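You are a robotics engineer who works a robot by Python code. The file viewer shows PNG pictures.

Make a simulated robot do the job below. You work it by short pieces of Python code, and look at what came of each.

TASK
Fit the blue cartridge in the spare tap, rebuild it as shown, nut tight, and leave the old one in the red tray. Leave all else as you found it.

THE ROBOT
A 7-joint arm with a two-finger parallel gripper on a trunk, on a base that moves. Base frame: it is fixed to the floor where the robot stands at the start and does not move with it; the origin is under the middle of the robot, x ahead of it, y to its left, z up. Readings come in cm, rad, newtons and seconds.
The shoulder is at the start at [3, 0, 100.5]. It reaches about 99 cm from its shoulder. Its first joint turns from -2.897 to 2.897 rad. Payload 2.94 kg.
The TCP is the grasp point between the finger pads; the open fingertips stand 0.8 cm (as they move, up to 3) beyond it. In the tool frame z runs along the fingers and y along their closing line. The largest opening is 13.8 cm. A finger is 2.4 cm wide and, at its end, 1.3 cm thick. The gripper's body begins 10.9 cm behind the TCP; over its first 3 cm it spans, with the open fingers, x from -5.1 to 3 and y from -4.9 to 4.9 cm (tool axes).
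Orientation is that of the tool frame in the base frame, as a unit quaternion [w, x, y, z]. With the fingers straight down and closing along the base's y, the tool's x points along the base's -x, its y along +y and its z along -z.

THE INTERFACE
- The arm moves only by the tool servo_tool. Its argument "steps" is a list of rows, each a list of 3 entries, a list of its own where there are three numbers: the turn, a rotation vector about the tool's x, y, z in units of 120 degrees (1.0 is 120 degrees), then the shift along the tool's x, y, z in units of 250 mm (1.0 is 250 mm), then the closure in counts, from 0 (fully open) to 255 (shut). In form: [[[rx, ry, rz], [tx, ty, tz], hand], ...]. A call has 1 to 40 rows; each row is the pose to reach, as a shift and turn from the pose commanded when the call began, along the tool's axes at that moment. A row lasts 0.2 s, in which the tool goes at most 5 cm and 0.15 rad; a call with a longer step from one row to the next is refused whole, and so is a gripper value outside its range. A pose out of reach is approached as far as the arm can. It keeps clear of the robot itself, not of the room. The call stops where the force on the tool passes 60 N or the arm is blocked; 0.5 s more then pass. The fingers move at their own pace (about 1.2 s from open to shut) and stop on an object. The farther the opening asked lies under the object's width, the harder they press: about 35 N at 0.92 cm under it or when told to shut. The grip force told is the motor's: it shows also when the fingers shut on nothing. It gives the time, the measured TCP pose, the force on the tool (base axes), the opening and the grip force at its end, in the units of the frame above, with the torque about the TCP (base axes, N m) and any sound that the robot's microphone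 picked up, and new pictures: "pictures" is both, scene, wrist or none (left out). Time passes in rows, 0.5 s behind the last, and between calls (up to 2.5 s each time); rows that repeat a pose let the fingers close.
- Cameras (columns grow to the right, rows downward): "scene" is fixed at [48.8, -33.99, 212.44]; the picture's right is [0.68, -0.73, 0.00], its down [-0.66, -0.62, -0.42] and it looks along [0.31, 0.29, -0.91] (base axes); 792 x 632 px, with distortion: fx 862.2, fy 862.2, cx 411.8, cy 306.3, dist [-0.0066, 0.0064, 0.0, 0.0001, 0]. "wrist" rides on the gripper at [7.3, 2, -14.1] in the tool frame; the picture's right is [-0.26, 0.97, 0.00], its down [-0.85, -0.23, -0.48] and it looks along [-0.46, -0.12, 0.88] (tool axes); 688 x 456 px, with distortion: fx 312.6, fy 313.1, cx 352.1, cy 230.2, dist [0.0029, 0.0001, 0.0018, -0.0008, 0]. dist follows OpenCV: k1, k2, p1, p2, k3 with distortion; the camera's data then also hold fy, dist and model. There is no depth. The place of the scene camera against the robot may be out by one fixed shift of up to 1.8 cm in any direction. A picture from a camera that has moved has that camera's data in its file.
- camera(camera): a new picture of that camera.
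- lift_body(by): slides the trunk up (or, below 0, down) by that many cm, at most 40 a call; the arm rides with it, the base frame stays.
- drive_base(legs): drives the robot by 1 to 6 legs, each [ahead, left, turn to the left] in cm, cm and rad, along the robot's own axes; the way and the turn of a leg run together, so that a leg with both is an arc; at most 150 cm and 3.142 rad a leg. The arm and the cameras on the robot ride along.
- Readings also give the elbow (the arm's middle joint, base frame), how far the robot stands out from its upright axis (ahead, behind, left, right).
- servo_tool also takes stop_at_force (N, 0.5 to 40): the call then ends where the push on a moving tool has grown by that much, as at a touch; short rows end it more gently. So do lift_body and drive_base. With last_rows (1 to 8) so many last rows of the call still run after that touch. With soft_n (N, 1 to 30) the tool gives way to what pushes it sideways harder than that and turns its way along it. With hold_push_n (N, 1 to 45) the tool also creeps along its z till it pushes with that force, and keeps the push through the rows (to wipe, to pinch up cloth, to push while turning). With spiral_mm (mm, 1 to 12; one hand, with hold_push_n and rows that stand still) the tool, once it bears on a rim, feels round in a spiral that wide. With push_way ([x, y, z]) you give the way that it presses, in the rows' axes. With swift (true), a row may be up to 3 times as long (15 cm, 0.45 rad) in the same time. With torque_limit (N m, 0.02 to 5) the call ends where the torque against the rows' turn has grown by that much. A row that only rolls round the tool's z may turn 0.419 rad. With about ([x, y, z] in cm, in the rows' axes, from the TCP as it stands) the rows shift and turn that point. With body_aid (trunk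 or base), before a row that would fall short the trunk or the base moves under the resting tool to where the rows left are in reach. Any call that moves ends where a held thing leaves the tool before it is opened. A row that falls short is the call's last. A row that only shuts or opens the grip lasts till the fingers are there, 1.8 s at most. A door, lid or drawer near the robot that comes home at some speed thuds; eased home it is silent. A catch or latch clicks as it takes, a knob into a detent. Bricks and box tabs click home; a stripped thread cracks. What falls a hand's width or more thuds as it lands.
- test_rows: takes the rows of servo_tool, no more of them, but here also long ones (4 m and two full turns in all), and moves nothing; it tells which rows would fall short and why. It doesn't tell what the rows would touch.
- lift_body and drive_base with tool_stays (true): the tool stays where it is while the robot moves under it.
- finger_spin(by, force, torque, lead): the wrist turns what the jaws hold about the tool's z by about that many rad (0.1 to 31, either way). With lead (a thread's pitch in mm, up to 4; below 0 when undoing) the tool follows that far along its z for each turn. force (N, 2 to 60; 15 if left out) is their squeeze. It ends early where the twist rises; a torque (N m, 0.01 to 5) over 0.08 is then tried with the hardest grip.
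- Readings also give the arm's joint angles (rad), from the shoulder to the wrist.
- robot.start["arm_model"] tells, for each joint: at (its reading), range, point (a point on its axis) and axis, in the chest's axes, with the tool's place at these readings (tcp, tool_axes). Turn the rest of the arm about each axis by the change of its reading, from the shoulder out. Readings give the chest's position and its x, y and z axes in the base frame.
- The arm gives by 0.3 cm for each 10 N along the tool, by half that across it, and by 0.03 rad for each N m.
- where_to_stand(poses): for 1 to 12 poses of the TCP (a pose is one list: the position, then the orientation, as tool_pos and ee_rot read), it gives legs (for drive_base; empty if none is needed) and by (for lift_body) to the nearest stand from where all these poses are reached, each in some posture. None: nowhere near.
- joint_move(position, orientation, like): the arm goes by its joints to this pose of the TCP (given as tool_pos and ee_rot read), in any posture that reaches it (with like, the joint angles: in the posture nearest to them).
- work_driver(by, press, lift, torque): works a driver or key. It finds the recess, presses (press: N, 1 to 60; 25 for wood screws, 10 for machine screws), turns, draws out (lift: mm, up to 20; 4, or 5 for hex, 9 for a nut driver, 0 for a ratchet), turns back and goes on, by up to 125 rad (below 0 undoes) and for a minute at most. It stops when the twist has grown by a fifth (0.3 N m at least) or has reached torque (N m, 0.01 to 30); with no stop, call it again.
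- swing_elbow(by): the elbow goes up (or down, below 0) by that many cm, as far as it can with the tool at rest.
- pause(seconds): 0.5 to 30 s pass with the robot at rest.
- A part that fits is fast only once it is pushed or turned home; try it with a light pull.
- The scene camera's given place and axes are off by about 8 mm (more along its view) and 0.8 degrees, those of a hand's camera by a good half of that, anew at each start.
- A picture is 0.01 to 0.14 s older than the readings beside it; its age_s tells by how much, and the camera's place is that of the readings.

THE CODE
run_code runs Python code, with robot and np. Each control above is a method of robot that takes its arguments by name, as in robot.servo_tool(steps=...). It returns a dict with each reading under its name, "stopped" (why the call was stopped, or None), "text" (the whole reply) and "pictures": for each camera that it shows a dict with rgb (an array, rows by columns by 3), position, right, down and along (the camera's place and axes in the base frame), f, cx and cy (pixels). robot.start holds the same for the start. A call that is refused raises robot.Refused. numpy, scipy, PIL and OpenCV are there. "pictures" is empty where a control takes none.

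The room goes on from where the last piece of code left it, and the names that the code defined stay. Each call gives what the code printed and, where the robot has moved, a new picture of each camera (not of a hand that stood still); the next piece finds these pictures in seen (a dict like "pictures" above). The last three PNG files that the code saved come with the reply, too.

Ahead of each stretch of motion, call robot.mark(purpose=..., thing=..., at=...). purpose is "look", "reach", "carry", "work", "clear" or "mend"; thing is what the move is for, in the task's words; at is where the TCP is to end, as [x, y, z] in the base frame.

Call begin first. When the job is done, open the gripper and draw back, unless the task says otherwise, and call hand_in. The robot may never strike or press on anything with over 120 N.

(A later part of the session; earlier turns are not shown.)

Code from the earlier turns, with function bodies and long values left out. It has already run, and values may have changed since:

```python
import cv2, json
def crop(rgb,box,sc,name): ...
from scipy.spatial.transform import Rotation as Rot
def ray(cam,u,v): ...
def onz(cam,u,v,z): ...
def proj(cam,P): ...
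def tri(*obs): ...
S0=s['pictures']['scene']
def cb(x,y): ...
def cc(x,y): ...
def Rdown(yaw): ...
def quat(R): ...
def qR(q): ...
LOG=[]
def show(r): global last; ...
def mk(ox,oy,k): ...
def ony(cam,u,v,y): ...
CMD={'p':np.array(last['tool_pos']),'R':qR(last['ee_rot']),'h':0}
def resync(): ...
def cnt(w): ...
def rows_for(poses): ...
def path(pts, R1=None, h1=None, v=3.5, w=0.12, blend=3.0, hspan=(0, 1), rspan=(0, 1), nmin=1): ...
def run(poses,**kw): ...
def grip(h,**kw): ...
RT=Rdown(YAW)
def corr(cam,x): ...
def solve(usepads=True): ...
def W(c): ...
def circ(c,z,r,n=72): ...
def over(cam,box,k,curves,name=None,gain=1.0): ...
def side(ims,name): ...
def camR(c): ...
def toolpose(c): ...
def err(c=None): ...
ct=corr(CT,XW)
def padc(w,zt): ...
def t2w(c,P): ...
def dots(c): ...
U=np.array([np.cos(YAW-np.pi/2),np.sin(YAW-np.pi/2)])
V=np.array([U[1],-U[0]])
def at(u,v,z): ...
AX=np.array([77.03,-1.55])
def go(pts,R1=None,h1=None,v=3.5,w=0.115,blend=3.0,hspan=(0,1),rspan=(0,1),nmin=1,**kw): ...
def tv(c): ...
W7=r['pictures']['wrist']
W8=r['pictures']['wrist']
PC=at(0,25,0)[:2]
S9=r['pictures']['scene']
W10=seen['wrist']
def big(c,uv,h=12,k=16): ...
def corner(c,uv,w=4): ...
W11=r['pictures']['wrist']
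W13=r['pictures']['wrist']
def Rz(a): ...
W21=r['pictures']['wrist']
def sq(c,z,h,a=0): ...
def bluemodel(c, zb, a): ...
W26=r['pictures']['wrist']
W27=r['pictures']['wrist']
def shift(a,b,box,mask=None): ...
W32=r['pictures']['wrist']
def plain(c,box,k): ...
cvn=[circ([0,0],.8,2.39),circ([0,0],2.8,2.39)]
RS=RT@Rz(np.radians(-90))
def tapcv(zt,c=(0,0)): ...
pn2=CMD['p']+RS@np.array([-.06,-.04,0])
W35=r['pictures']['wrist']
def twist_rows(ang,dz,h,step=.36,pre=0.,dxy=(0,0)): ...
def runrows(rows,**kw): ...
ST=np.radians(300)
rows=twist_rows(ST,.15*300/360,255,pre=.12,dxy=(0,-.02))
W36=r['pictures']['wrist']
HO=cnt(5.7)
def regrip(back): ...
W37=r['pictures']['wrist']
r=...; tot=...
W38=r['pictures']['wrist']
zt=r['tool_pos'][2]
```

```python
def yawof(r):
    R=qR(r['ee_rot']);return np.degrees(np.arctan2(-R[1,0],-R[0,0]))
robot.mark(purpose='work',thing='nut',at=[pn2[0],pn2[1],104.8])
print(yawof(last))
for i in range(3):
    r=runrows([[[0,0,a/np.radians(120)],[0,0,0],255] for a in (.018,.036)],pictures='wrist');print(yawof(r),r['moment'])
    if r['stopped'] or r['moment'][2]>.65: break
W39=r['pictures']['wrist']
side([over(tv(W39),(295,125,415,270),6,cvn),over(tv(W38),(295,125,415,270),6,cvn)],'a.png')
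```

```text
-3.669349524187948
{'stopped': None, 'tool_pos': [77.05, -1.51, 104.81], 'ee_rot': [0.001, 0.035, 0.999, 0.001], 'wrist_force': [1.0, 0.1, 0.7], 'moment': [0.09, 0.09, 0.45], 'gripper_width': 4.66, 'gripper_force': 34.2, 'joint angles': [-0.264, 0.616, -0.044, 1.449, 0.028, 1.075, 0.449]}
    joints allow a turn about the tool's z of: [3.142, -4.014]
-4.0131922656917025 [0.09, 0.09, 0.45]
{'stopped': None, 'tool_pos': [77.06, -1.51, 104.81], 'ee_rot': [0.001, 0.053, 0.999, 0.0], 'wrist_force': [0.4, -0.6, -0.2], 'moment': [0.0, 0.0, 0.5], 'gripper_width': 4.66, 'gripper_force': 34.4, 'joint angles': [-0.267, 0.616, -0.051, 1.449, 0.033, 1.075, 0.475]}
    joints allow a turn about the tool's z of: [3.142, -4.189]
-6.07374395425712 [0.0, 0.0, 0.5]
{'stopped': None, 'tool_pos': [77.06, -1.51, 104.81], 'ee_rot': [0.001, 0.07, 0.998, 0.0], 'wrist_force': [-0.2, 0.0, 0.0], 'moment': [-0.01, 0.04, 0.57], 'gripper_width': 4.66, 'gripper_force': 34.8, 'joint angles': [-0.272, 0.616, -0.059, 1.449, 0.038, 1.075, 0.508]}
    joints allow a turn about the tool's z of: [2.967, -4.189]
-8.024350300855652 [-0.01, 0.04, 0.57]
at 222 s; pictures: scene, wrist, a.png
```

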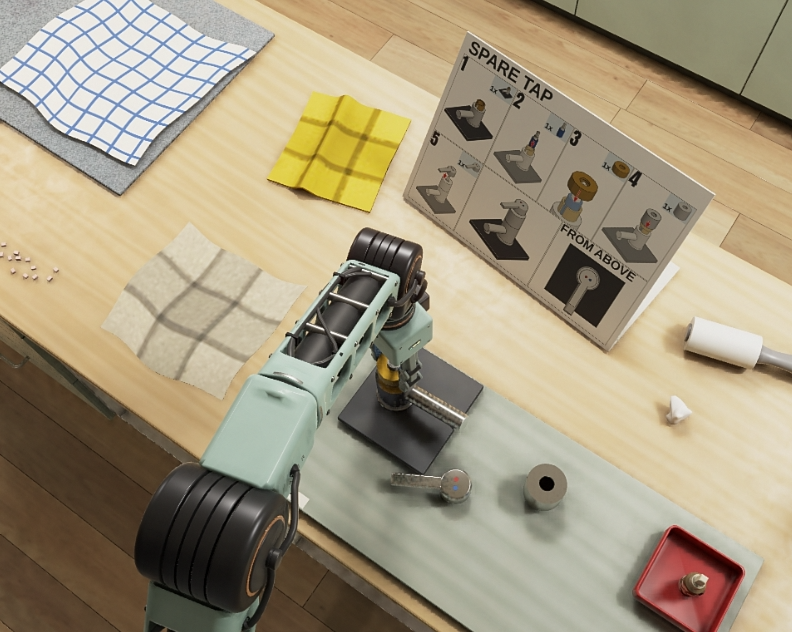

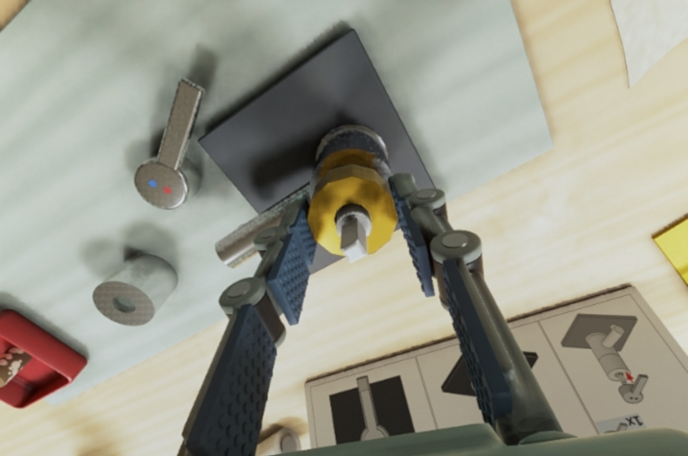

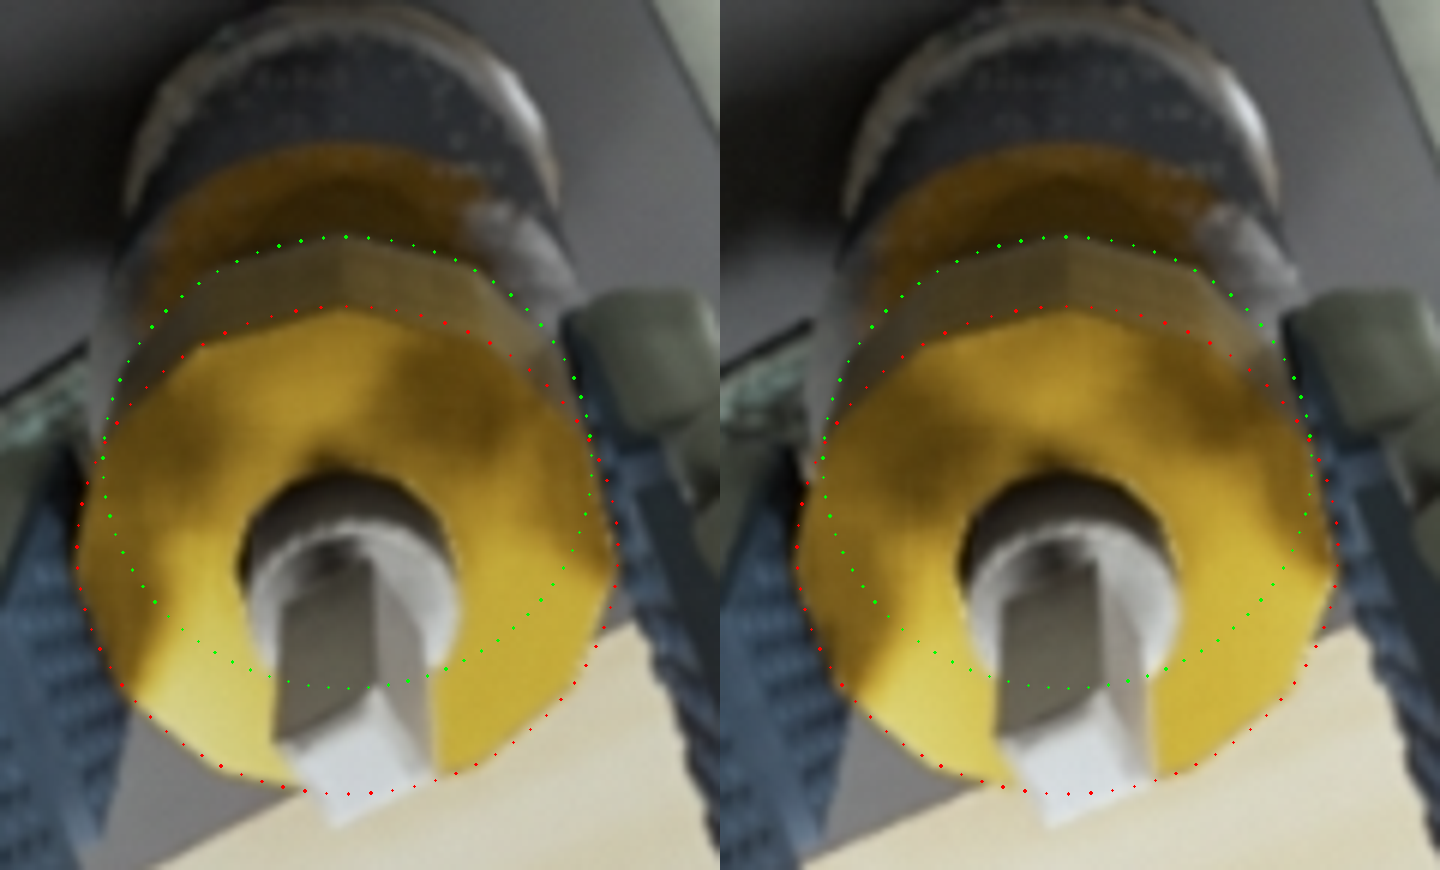

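```python
r=runrows([[[0,0,a/np.radians(120)],[0,0,0],255] for a in (.018,.036,.052)],pictures='wrist');print(yawof(r),r['moment'])
W40=r['pictures']['wrist']
robot.mark(purpose='clear',thing='nut',at=[pn2[0],pn2[1],112])
r=grip(cnt(6.2),pictures='wrist');W41=r['pictures']['wrist']
side([over(tv(W41),(295,125,415,270),6,cvn),over(tv(W40),(295,125,415,270),6,cvn)],'a.png')
print(CMD['p'],np.degrees(Rot.from_matrix(CMD['R']@np.diag([-1.,1,-1]).T).as_rotvec()))
```

```text
{'stopped': None, 'tool_pos': [77.06, -1.51, 104.81], 'ee_rot': [0.001, 0.093, 0.996, 0.0], 'wrist_force': [0.6, -0.9, 0.9], 'moment': [-0.32, 0.13, 0.7], 'gripper_width': 4.66, 'gripper_force': 34.5, 'joint angles': [-0.281, 0.616, -0.07, 1.449, 0.045, 1.075, 0.55]}
    joints allow a turn about the tool's z of: [2.967, -4.189]
-10.668890674357732 [-0.32, 0.13, 0.7]
{'stopped': None, 'tool_pos': [77.06, -1.51, 104.81], 'ee_rot': [0.001, 0.107, 0.994, 0.001], 'wrist_force': [-0.2, 0.3, 0.4], 'moment': [-0.03, -0.04, -0.02], 'gripper_width': 6.15, 'gripper_force': 0.1, 'joint angles': [-0.284, 0.618, -0.075, 1.449, 0.049, 1.077, 0.572]}
    mean force: [0.29, -0.56, -0.12] | joints allow a turn about the tool's z of: [2.967, -4.189]
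[ 77.05  -1.51 104.81] [  0.01  -0.11 -12.84]
at 224 s; pictures: scene, wrist, a.png
```

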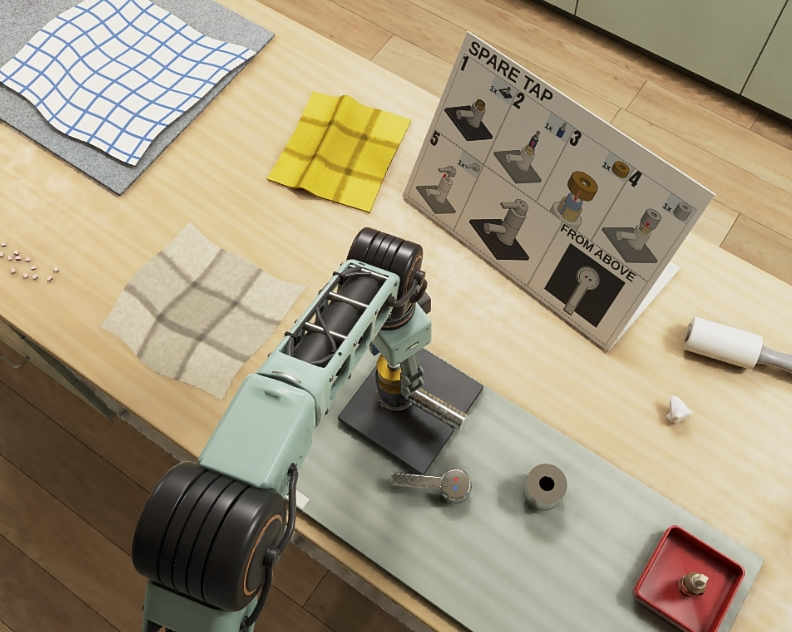

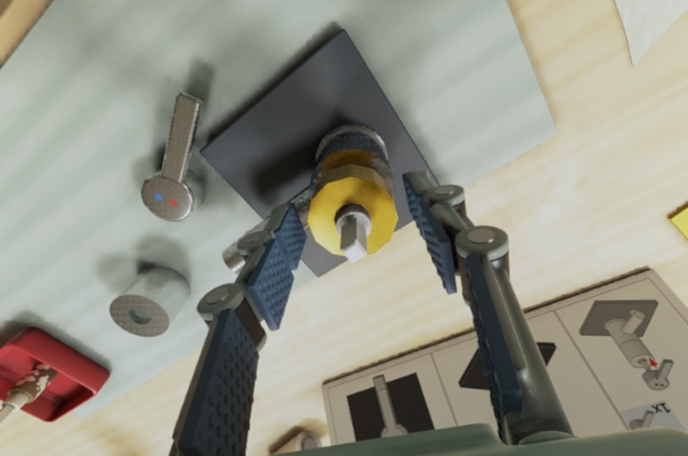

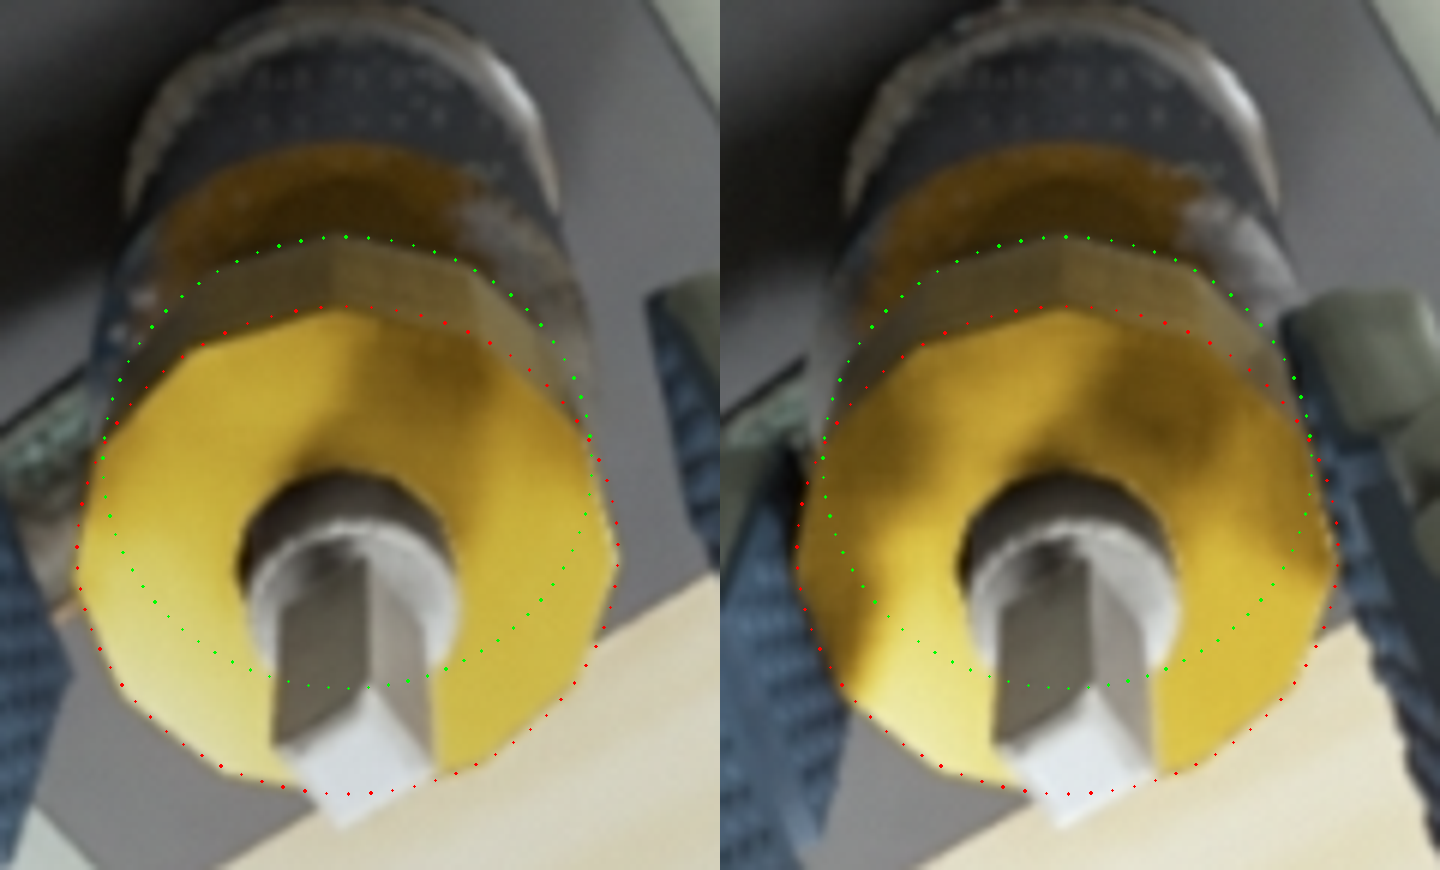

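```python
pcam,Rcam=toolpose(W41);print(pcam,np.degrees(Rot.from_matrix(Rcam@np.diag([-1.,1,-1]).T).as_rotvec()))
CMD['R']=Rdown(np.radians(-12.45));CMD['p']=np.array([77.05,-1.54,104.81])
PCg=PC+np.array([0,-.03])
robot.mark(purpose='reach',thing='tap cover',at=[*PCg,96.35])
r=go([[77.05,-1.54,112.5],at(0,8,112.5),[*PCg,105],[*PCg,96.4]],RT,cnt(7.0),v=3.2,blend=5,rspan=(.12,.82),hspan=(.1,.6),pictures='both');W42=r['pictures']['wrist'];S42=r['pictures']['scene']
side([over(tv(W42),(270,130,440,300),4,[circ([0,0],0,2.7)]),over(tv(W11),(270,130,440,300),4,[circ([0,0],0,2.7)])],'a.png')
side([plain(S42,(370,340,420,400),14),plain(S9,(370,340,420,400),14)],'b.png')
print(shift(W42,W11,(325,200,382,250)))
```

```text
[ 77.09  -1.71 104.81] [ -0.06   0.03 -12.2 ]
{'stopped': None, 'tool_pos': [80.62, -26.2, 96.51], 'ee_rot': [0.0, 0.755, -0.655, 0.0], 'wrist_force': [-0.1, -0.4, -0.7], 'moment': [0.0, 0.0, 0.03], 'gripper_width': 7.01, 'gripper_force': 0.1, 'joint angles': [0.37, 0.726, 0.218, 1.541, -0.185, 0.895, -1.639]}
    joints allow a turn about the tool's z of: [5.411, -1.92]
(array([ 2.95, -4.16]), 0.993)
at 230 s; pictures: scene, wrist, a.png, b.png
```

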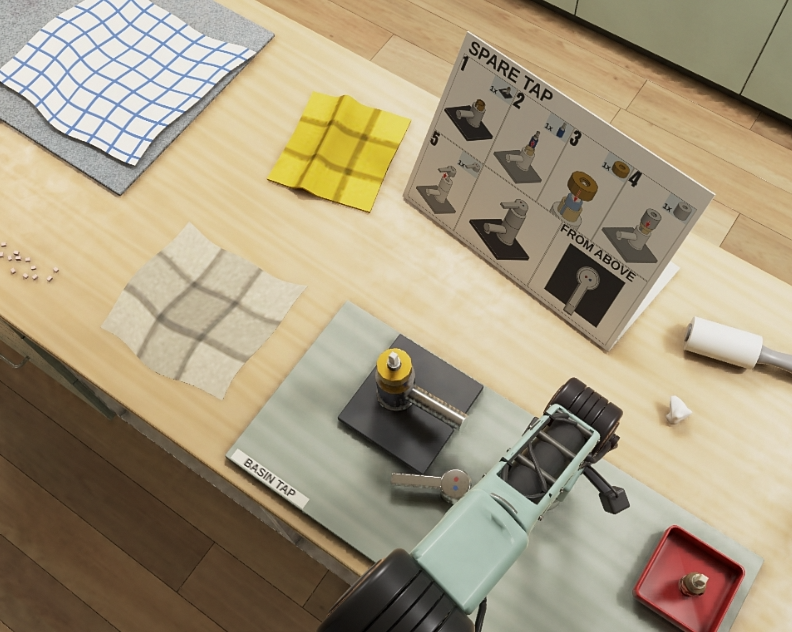

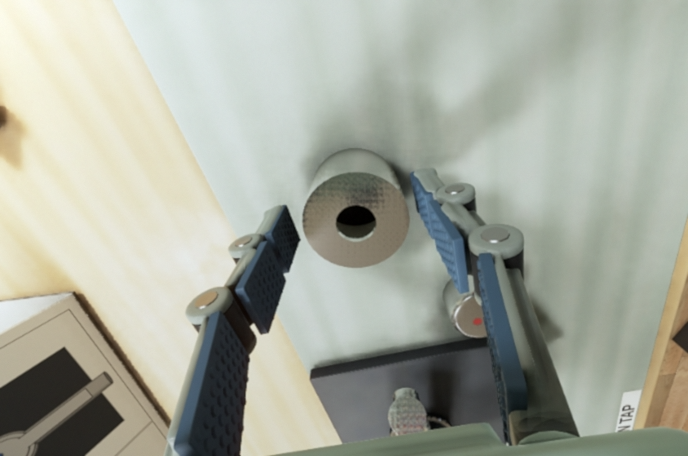

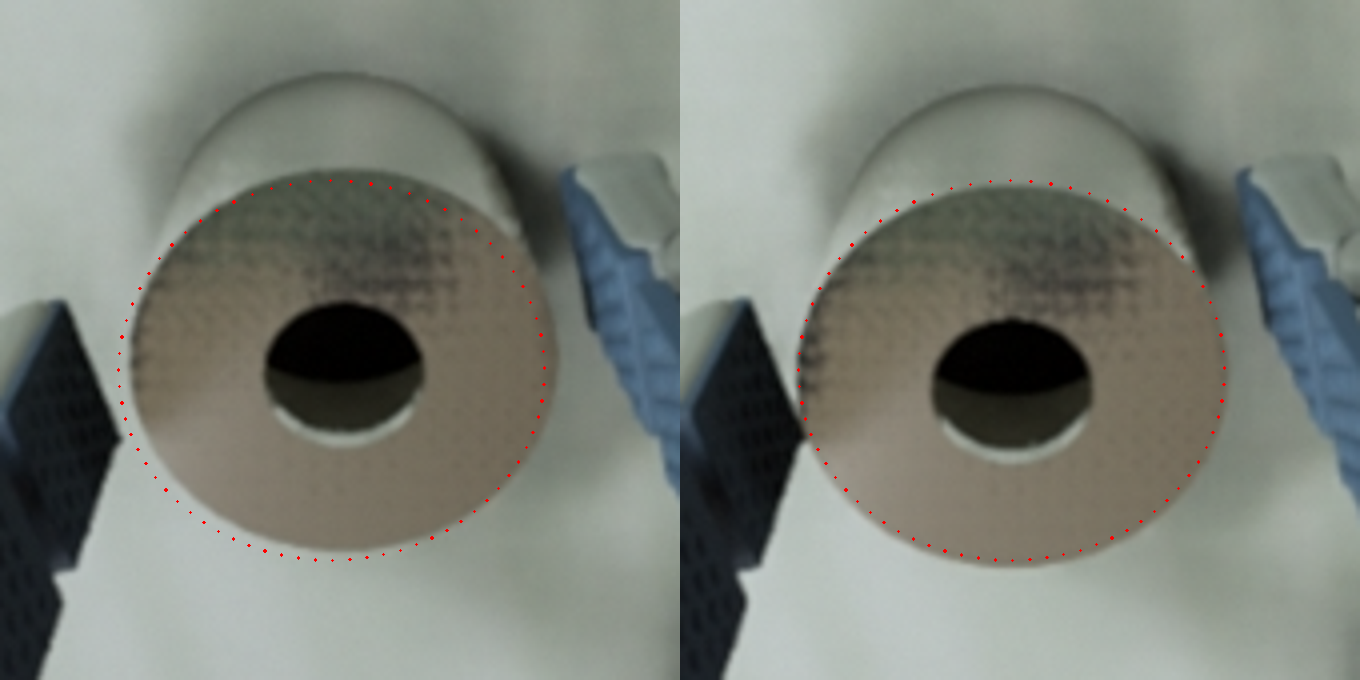

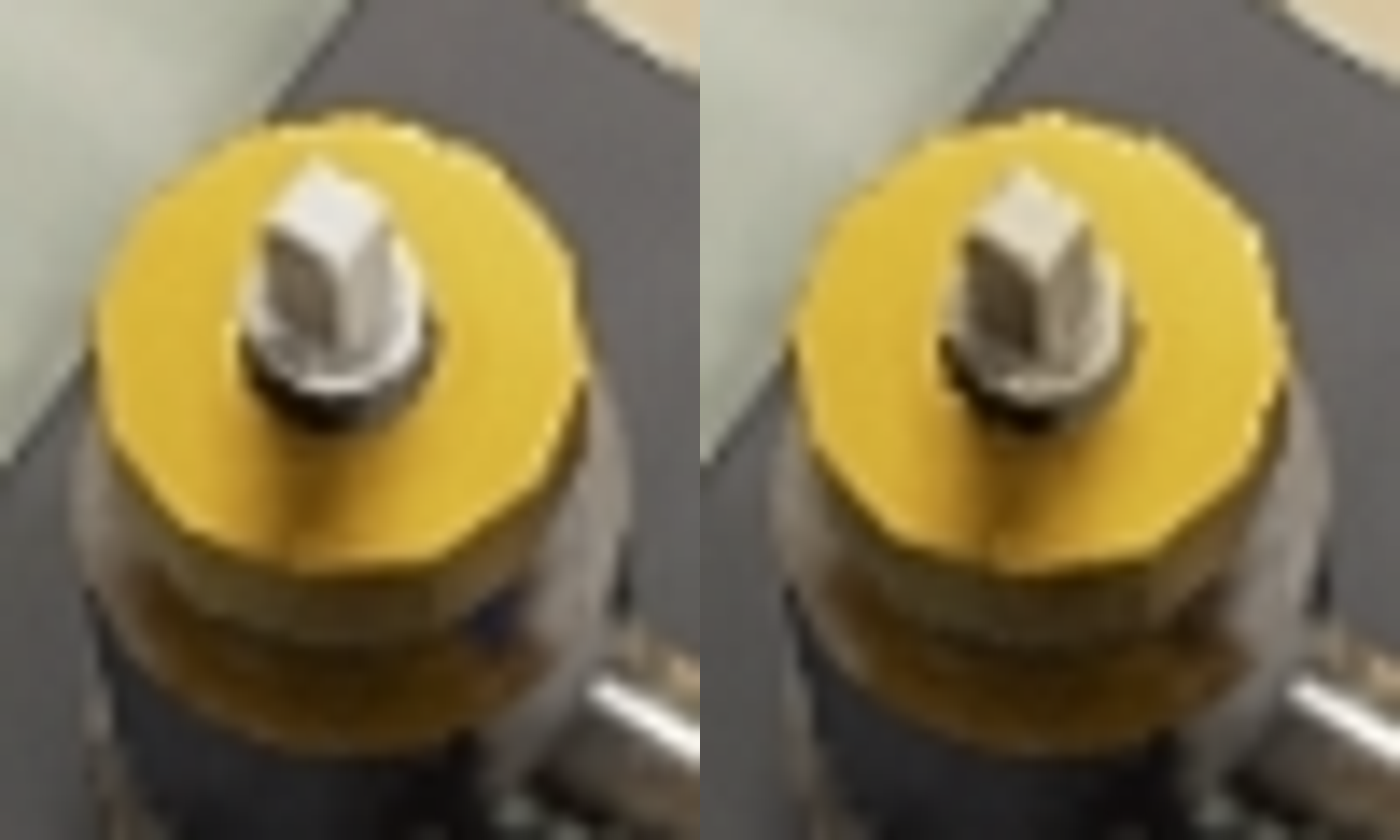

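```python
pq=CMD['p']+RT@np.array([.12,.19,.12])
robot.mark(purpose='carry',thing='tap cover',at=[*AX,113])
r=run([(pq,RT,cnt(6.5)),(pq,RT,cnt(6.0))]+[(pq,RT,255)]*3,pictures='wrist');W43=r['pictures']['wrist']
print(shift(W43,W10,(325,200,382,250)))
CMD['p']=np.array([*PCg,96.32])
r=go([[*PCg,104],at(0,8,114.3),[*AX,114.3],[*AX,113]],v=2.5,blend=5,pictures='wrist');W44=r['pictures']['wrist']
cvc=lambda zt:[circ([-.15,0],.15,2.72),circ([-.15,0],4.8,2.72),circ([-.1,0],zt-104.1,2.39),circ([-.1,0],zt-100.1,2.72),circ([-.1,0],zt-92.8,2.9)]
side([over(tv(W44),(295,100,415,280),6,cvc(113.03)),over(tv(W8),(295,100,415,280),6,cvc(114.03))],'a.png')
```

```text
{'stopped': None, 'tool_pos': [80.34, -26.39, 96.33], 'ee_rot': [0.0, 0.755, -0.655, 0.0], 'wrist_force': [0.0, 0.1, 0.0], 'moment': [0.02, -0.02, 0.01], 'gripper_width': 5.49, 'gripper_force': 34.9, 'joint angles': [0.374, 0.724, 0.218, 1.55, -0.185, 0.89, -1.641]}
    mean force: [0.07, 0.1, 0.42] | joints allow a turn about the tool's z of: [5.411, -1.92]
(array([ 0.2 , -0.04]), 0.999)
{'stopped': None, 'tool_pos': [76.8, -1.58, 113.01], 'ee_rot': [0.0, 0.755, -0.655, 0.0], 'wrist_force': [0.2, 0.5, -0.3], 'moment': [0.01, 0.01, 0.02], 'gripper_width': 5.49, 'gripper_force': 34.5, 'joint angles': [-0.023, 0.557, 0.323, 1.332, -0.175, 1.281, -1.199]}
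    joints allow a turn about the tool's z of: [4.887, -2.269]
at 235 s; pictures: scene, wrist, a.png
```

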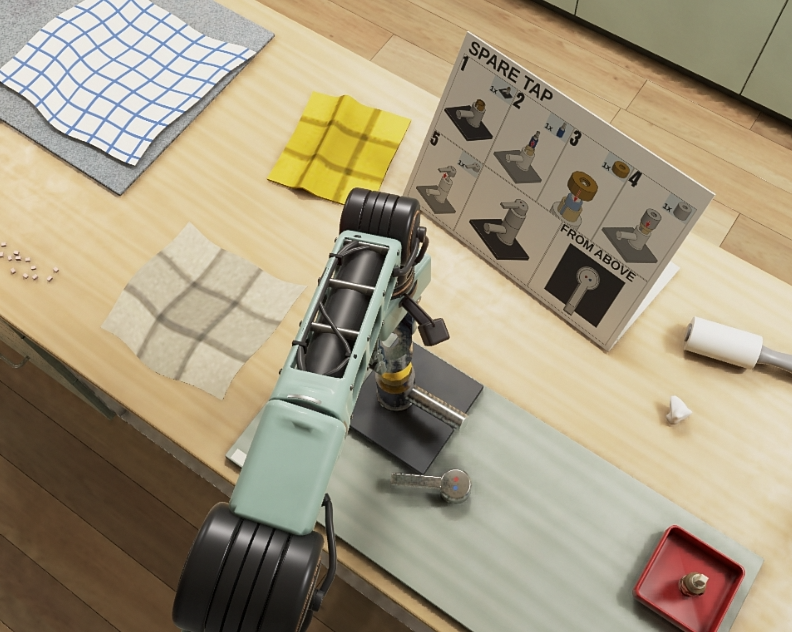

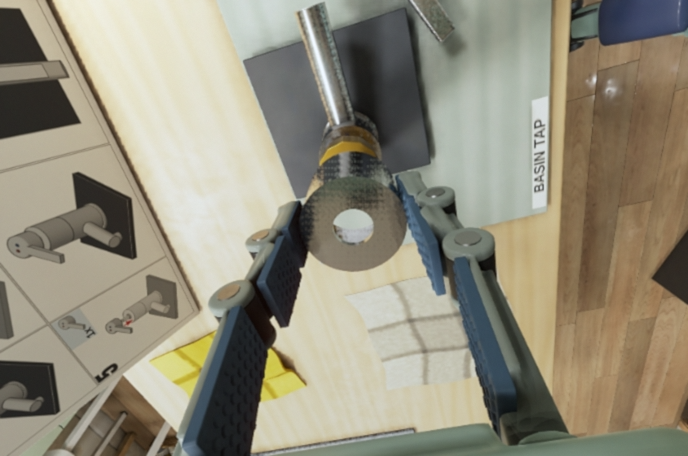

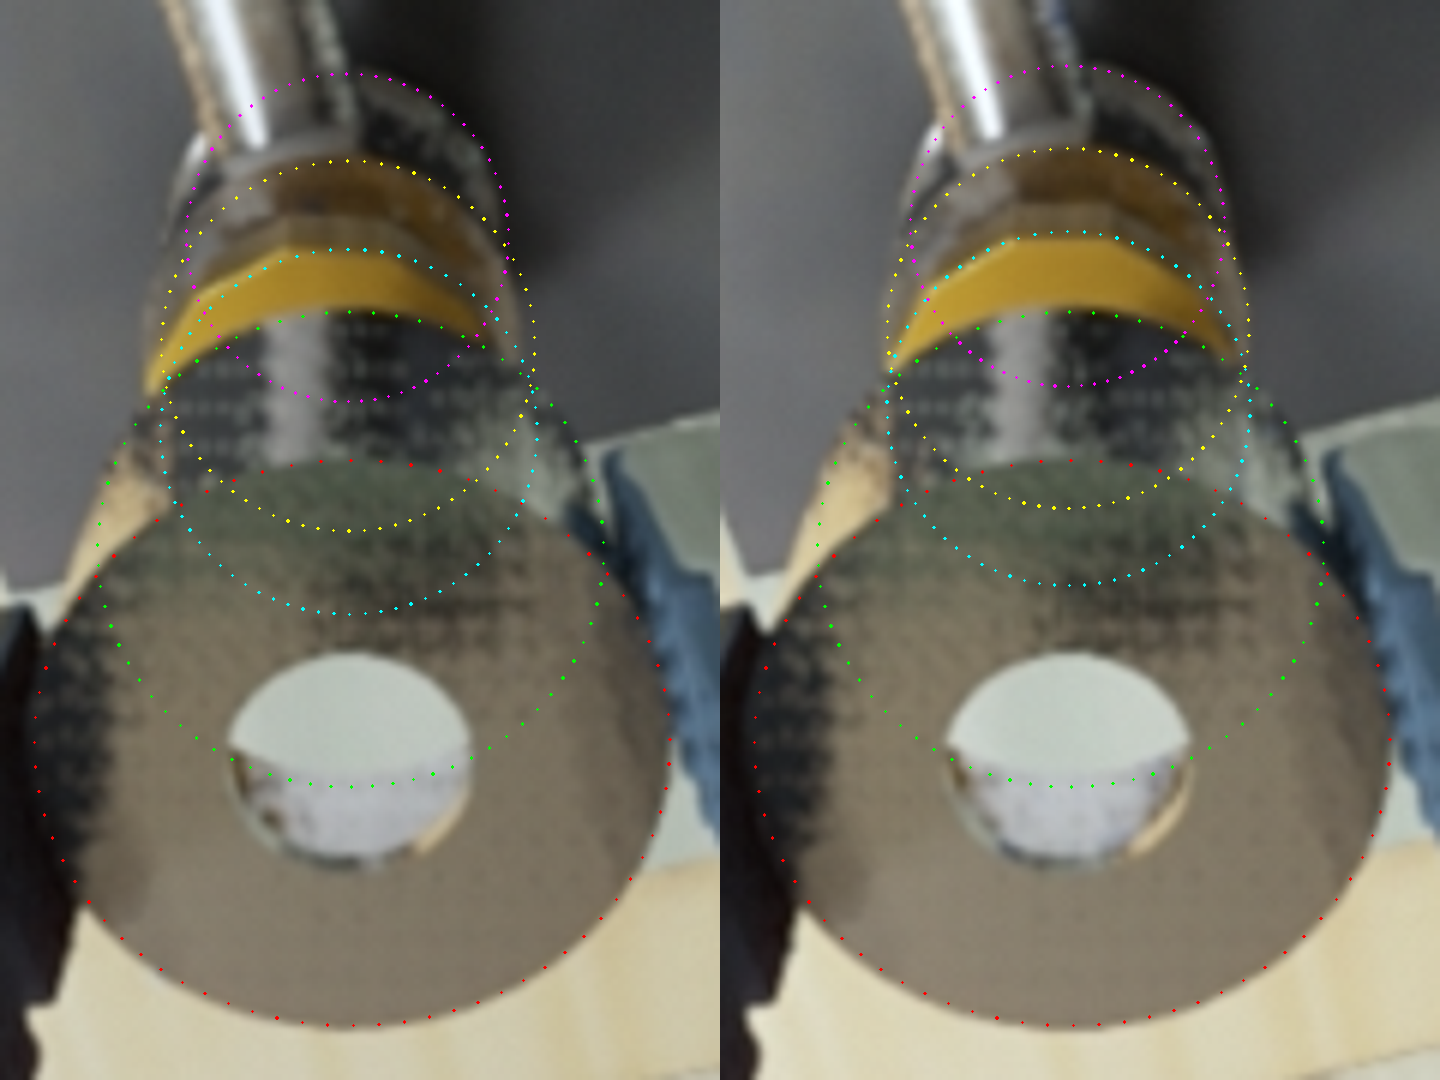

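```python
pc2=CMD['p']+RT@np.array([.06,-.18,0])
robot.mark(purpose='carry',thing='tap cover',at=[pc2[0],pc2[1],104.9])
r=go([[pc2[0],pc2[1],111.5],[pc2[0],pc2[1],104.3]],v=.45,blend=.5,stop_at_force=5,pictures='wrist');W45=r['pictures']['wrist']
zt=r['tool_pos'][2]
side([over(tv(W45),(295,100,415,280),6,cvc(zt)[:2]+cvc(zt)[4:]),over(tv(W7),(295,100,415,280),6,cvc(104.9)[:2]+cvc(104.9)[4:])],'a.png')
```

```text
{'stopped': "stopped in row 24: the force on the tool changed by as much as was asked; the commanded pose now lies on the row's line, as far along as the tool got", 'tool_pos': [77.09, -1.57, 104.9], 'ee_rot': [0.0, 0.755, -0.655, 0.0], 'wrist_force': [0.4, 0.5, -1.4], 'moment': [0.02, -0.01, 0.0], 'gripper_width': 5.49, 'gripper_force': 34.4, 'joint angles': [-0.026, 0.635, 0.305, 1.447, -0.202, 1.091, -1.18]}
    joints allow a turn about the tool's z of: [4.887, -2.269] | heard: snap | stopped in row 24: the force on the tool changed by as much as was asked; the commanded pose now lies on the row's line, as far along as the tool got
at 241 s; pictures: scene, wrist, a.png
```

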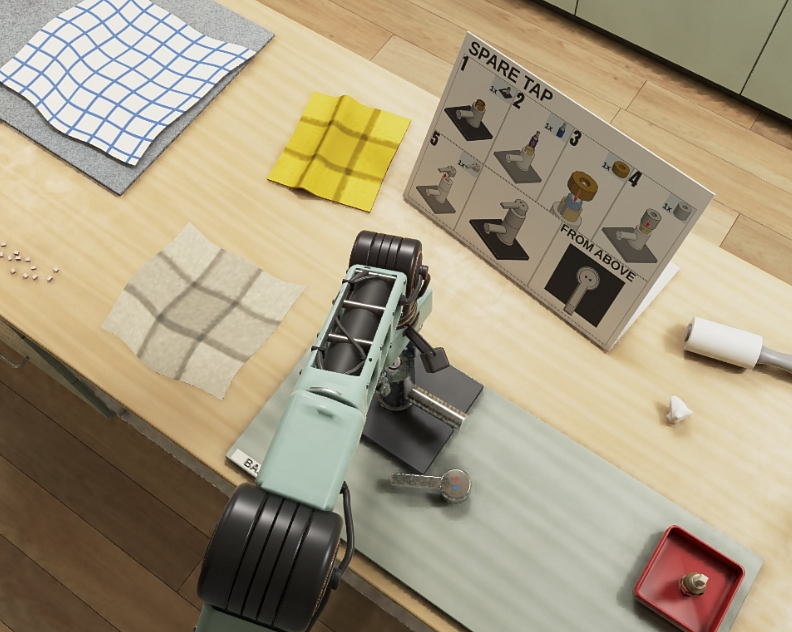

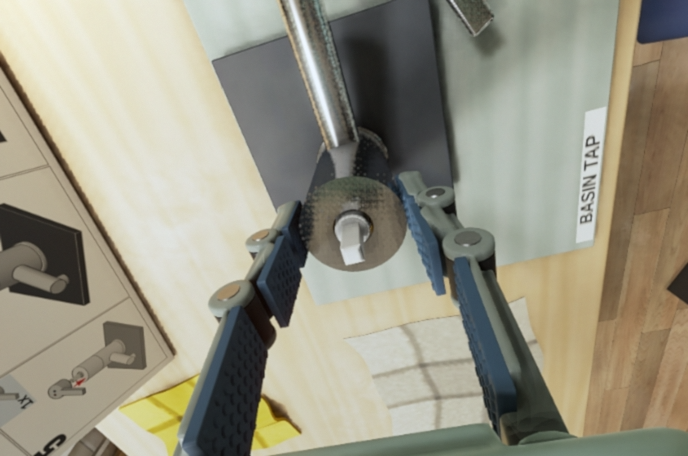

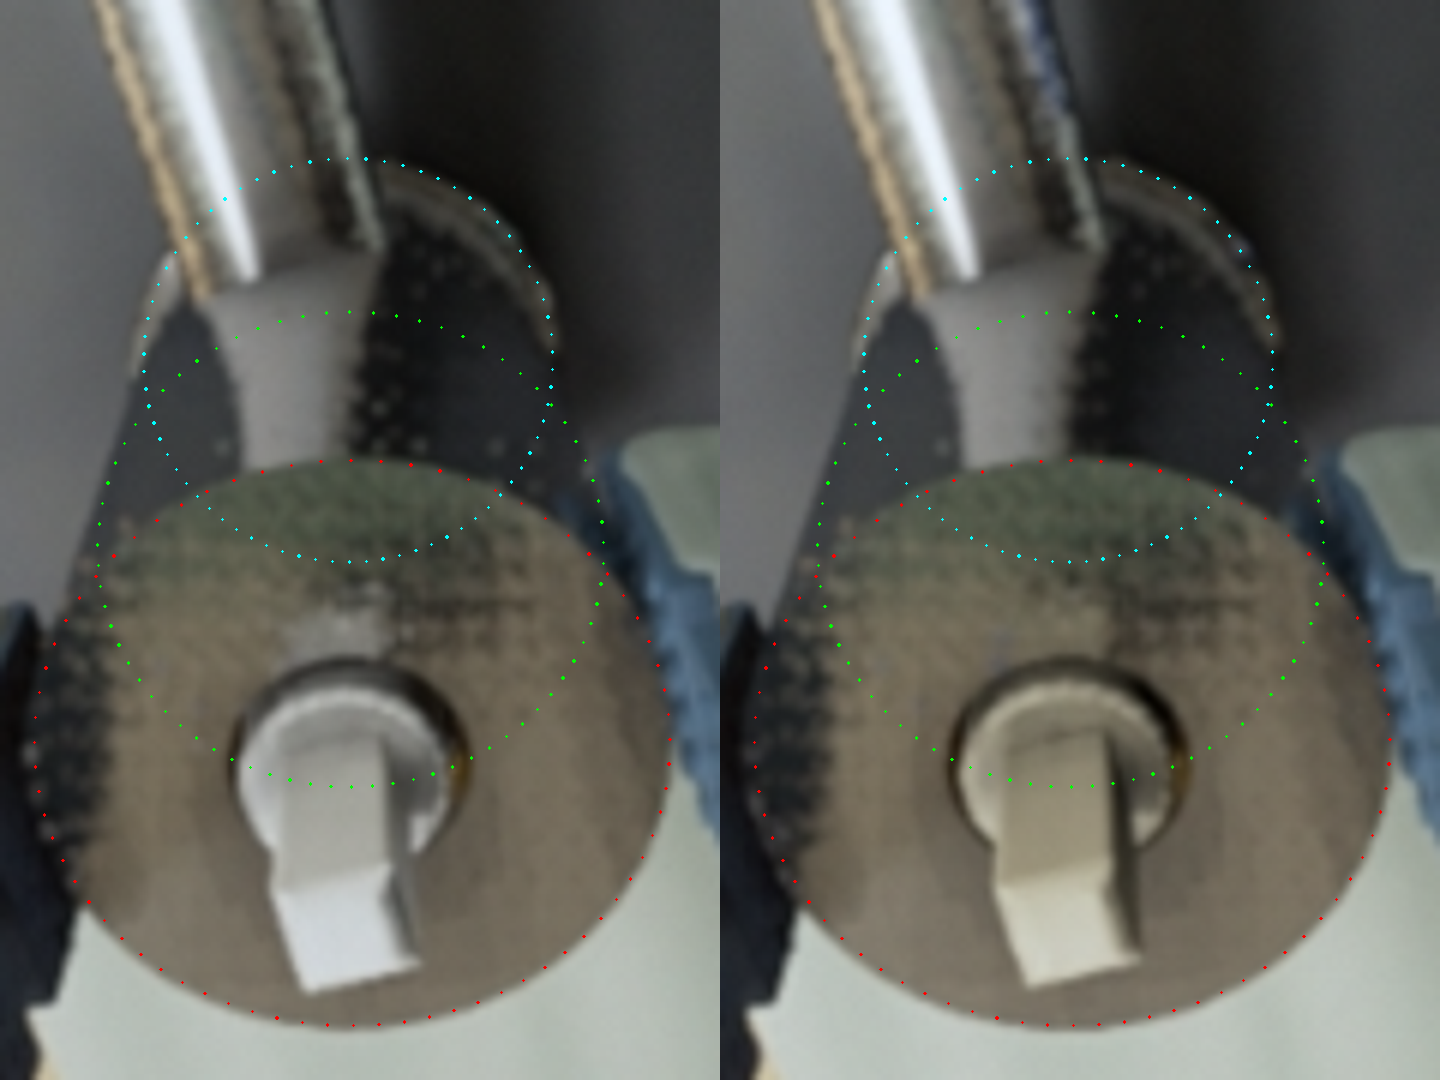

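```python
CMD['R']=RT;ph=CMD['p'].copy()
robot.mark(purpose='work',thing='tap cover',at=ph.tolist())
r=run([(ph+[0,0,-d],RT,255) for d in (.15,.3,.3,.3)],pictures='none')
r=run([(ph+[0,0,d],RT,255) for d in (-.1,.04,.08,.08,.08)],pictures='wrist');W46=r['pictures']['wrist']
print(shift(W46,W45,(335,205,372,268)),shift(W46,W45,(325,200,382,215)))
```

```text
{'stopped': None, 'tool_pos': [77.08, -1.57, 104.9], 'ee_rot': [0.0, 0.755, -0.655, 0.0], 'wrist_force': [0.0, 0.5, 6.3], 'moment': [0.0, 0.09, -0.02], 'gripper_width': 5.49, 'gripper_force': 34.5, 'joint angles': [-0.026, 0.637, 0.305, 1.445, -0.202, 1.091, -1.18]}
    mean force: [0.17, 0.34, 4.99] | joints allow a turn about the tool's z of: [4.887, -2.269]
{'stopped': None, 'tool_pos': [77.09, -1.57, 104.9], 'ee_rot': [0.0, 0.755, -0.655, 0.0], 'wrist_force': [-1.0, 0.0, -1.8], 'moment': [0.03, -0.04, -0.01], 'gripper_width': 5.49, 'gripper_force': 35.3, 'joint angles': [-0.026, 0.635, 0.305, 1.449, -0.202, 1.091, -1.18]}
    mean force: [0.09, 0.31, -2.41] | joints allow a turn about the tool's z of: [4.887, -2.269]
(array([0.05, 0.  ]), 0.999) (array([ 0.01, -0.15]), 0.99)
at 243 s; pictures: scene, wrist
```

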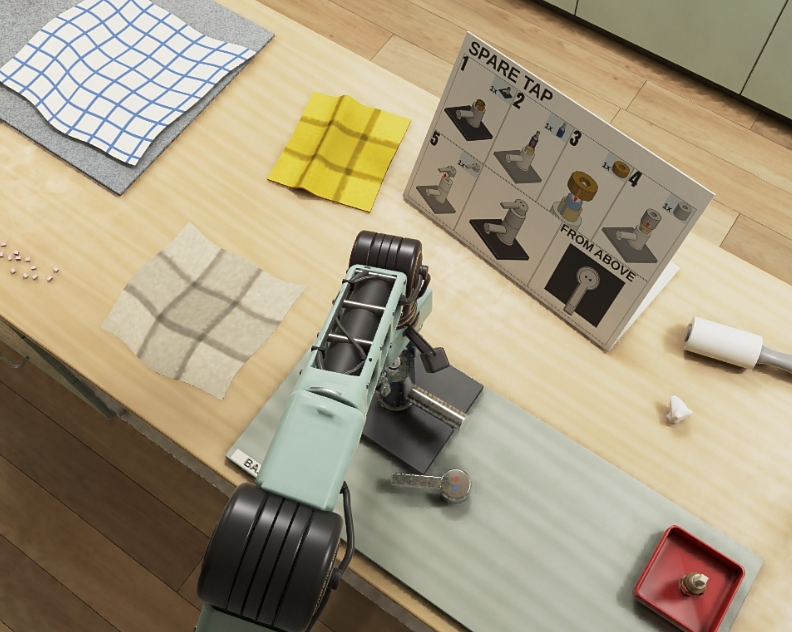

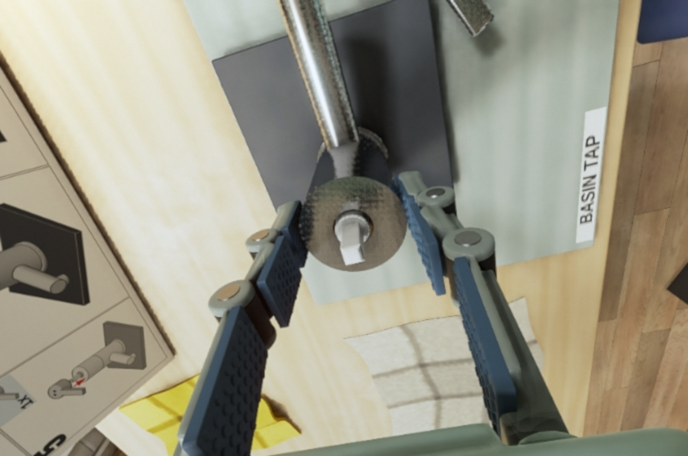

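```python
def dots2(c,uv,rad=14,win=6):
    a=c['rgb'].astype(float);out=[];u0,v0=int(uv[0]),int(uv[1])
    for m in (a[...,0]-(a[...,1]+a[...,2])/2-35, a[...,2]-a[...,0]-20):
        m=np.clip(m,0,None);sub=np.zeros_like(m);sub[max(0,v0-rad):v0+rad,u0-rad:u0+rad]=m[max(0,v0-rad):v0+rad,u0-rad:u0+rad]
        v,u=np.unravel_index(np.argmax(cv2.GaussianBlur(sub,(0,0),2)),m.shape)
        yy,xx=np.mgrid[v-win:v+win+1,u-win:u+win+1];w=np.minimum(m[v-win:v+win+1,u-win:u+win+1],40)*((yy-v)**2+(xx-u)**2<win*win)
        out.append(((w*xx).sum()/w.sum(),(w*yy).sum()/w.sum()))
    return np.array(out)
views=[(W26,(177,48),22,9),(W27,(166,29),22,9),(W35,(538,192),14,6),(W36,(407,305),12,5),(W38,(155,173),14,6),(W41,(166,200),14,6),(W32,(327,381),14,6)]
D=[dots2(c,uv,a,b) for c,uv,a,b in views]
Pr=tri(*[(W(v[0]),*d[0]) for v,d in zip(views,D)]);Pb=tri(*[(W(v[0]),*d[1]) for v,d in zip(views,D)])
print(Pr,Pb,sep='\n');HUB=(Pr[0]+Pb[0])/2;d=Pb[0]-Pr[0];print(HUB,np.linalg.norm(d),'arm heading',np.degrees(np.arctan2(d[1],d[0]))-90)
print('arm end',onz(W(W27),307,133,93.9),onz(W(W26),307,129,93.9))
print('spout end',*tri((W(W27),32,166),(W(W35),522,119),(W(W21),290,0))if 0 else '')
spout=lambda v,z,r=1.2: np.array([[*(np.array([77.07,-1.79])+v*V+r*np.cos(a)*U),z+r*np.sin(a)] for a in np.linspace(0,6.283,30)])
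side([over(W(W27),(15,120,135,230),5,[spout(12.3,99.3)]),over(W(W35),(460,100,560,200),5.5,[spout(12.3,99.3)])],'a.png')
crop(seen['scene']['rgb'],(350,300,460,420),8,'b.png')
crop(S0['rgb'],(0,390,130,520),7,'c.png')
```

```text
(array([ 72.93, -16.64,  94.38]), array([0.2 , 0.1 , 0.09, 0.26, 0.11, 0.1 , 0.1 ]))
(array([ 71.97, -17.36,  94.38]), array([0.21, 0.1 , 0.1 , 0.27, 0.1 , 0.09, 0.08]))
[ 72.45 -17.    94.38] 1.2029894829840595 arm heading -232.90485696268885
arm end [67.19 -9.89 93.9 ] [ 67.23 -10.11  93.9 ]
spout end
at 243 s; pictures: a.png, b.png, c.png
```

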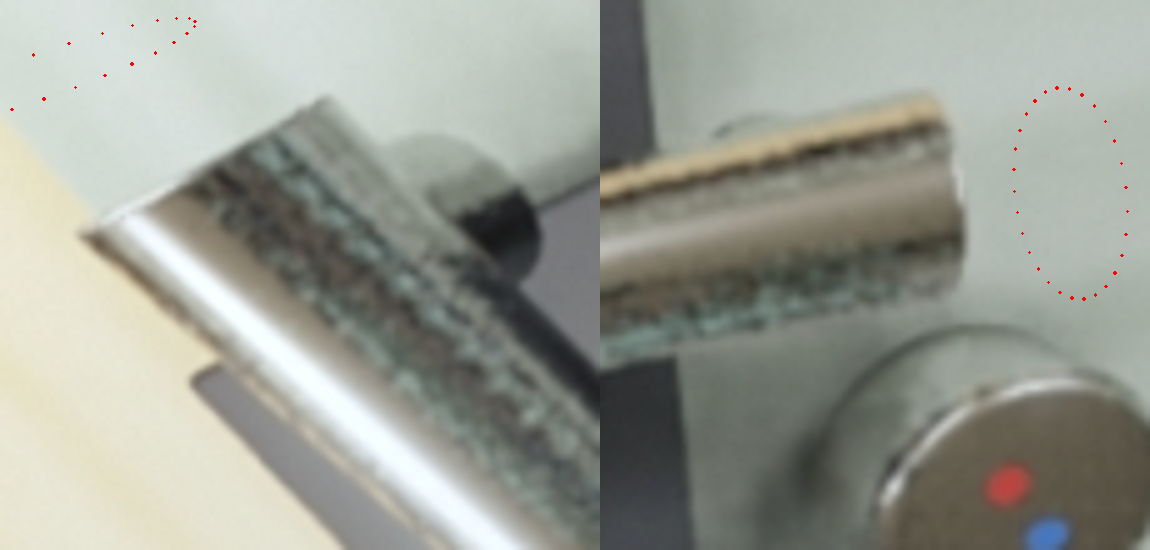

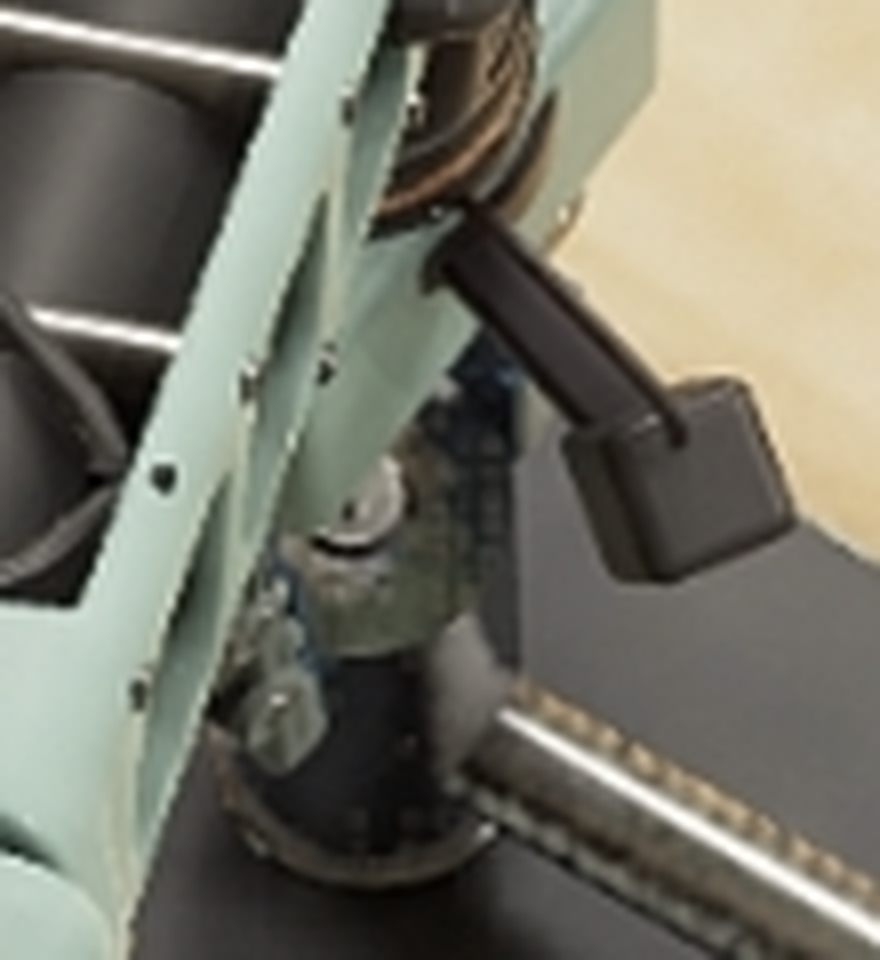

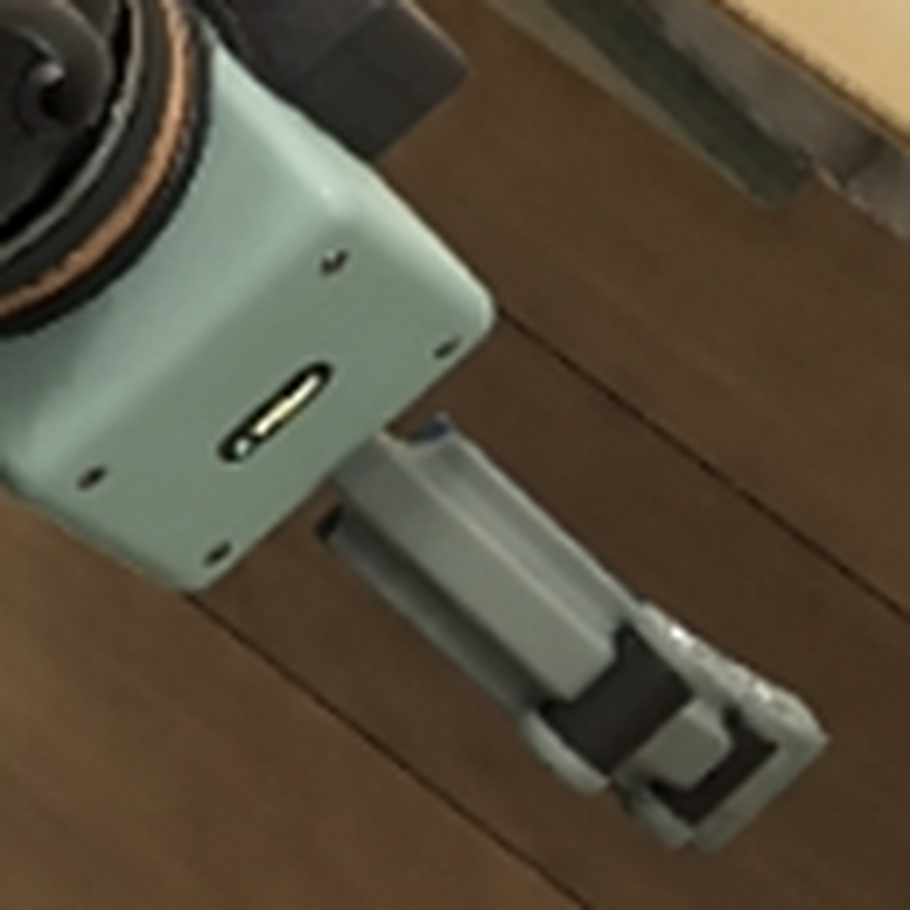

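```python
robot.mark(purpose='clear',thing='tap cover',at=[ph[0],ph[1],111])
r=run([(ph,RT,cnt(6.8))],pictures='wrist');W47=r['pictures']['wrist']
CMD['p']=np.array([77.05,-1.58,104.88])
PH=np.array([72.45,-16.92])
robot.mark(purpose='reach',thing='tap lever',at=[*PH,97.5])
r=go([[77.05,-1.58,112],[*PH,111],[*PH,97.5]],RT,cnt(5.7),v=3,blend=4,hspan=(.3,.7),pictures='wrist');W48=r['pictures']['wrist']
d=dots2(W48,(352,203),20,8);a=np.array([onz(ct,*p,3.12) for p in d]);print(a,a.mean(0),np.linalg.norm(a[0]-a[1]))
over(tv(W48),(240,130,480,330),4.5,[circ([0,0],3.12,2.2)],'a.png')
```

```text
{'stopped': None, 'tool_pos': [76.97, -1.81, 105.03], 'ee_rot': [0.0, 0.755, -0.655, 0.0], 'wrist_force': [-0.2, -0.2, -0.1], 'moment': [0.04, -0.04, 0.04], 'gripper_width': 6.87, 'gripper_force': 0.2, 'joint angles': [-0.024, 0.632, 0.305, 1.45, -0.201, 1.089, -1.182]}
    joints allow a turn about the tool's z of: [4.887, -2.269]
{'stopped': None, 'tool_pos': [72.4, -17.18, 97.62], 'ee_rot': [0.001, 0.755, -0.655, 0.001], 'wrist_force': [0.0, 0.0, -0.2], 'moment': [0.02, 0.0, 0.02], 'gripper_width': 5.62, 'gripper_force': 0.1, 'joint angles': [0.23, 0.536, 0.246, 1.857, -0.187, 0.768, -1.433]}
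    joints allow a turn about the tool's z of: [5.411, -2.269]
[[-0.4  -0.53  3.12]
 [ 0.19  0.51  3.12]] [-0.11 -0.01  3.12] 1.1956375611172168
at 247 s; pictures: scene, wrist, a.png
```

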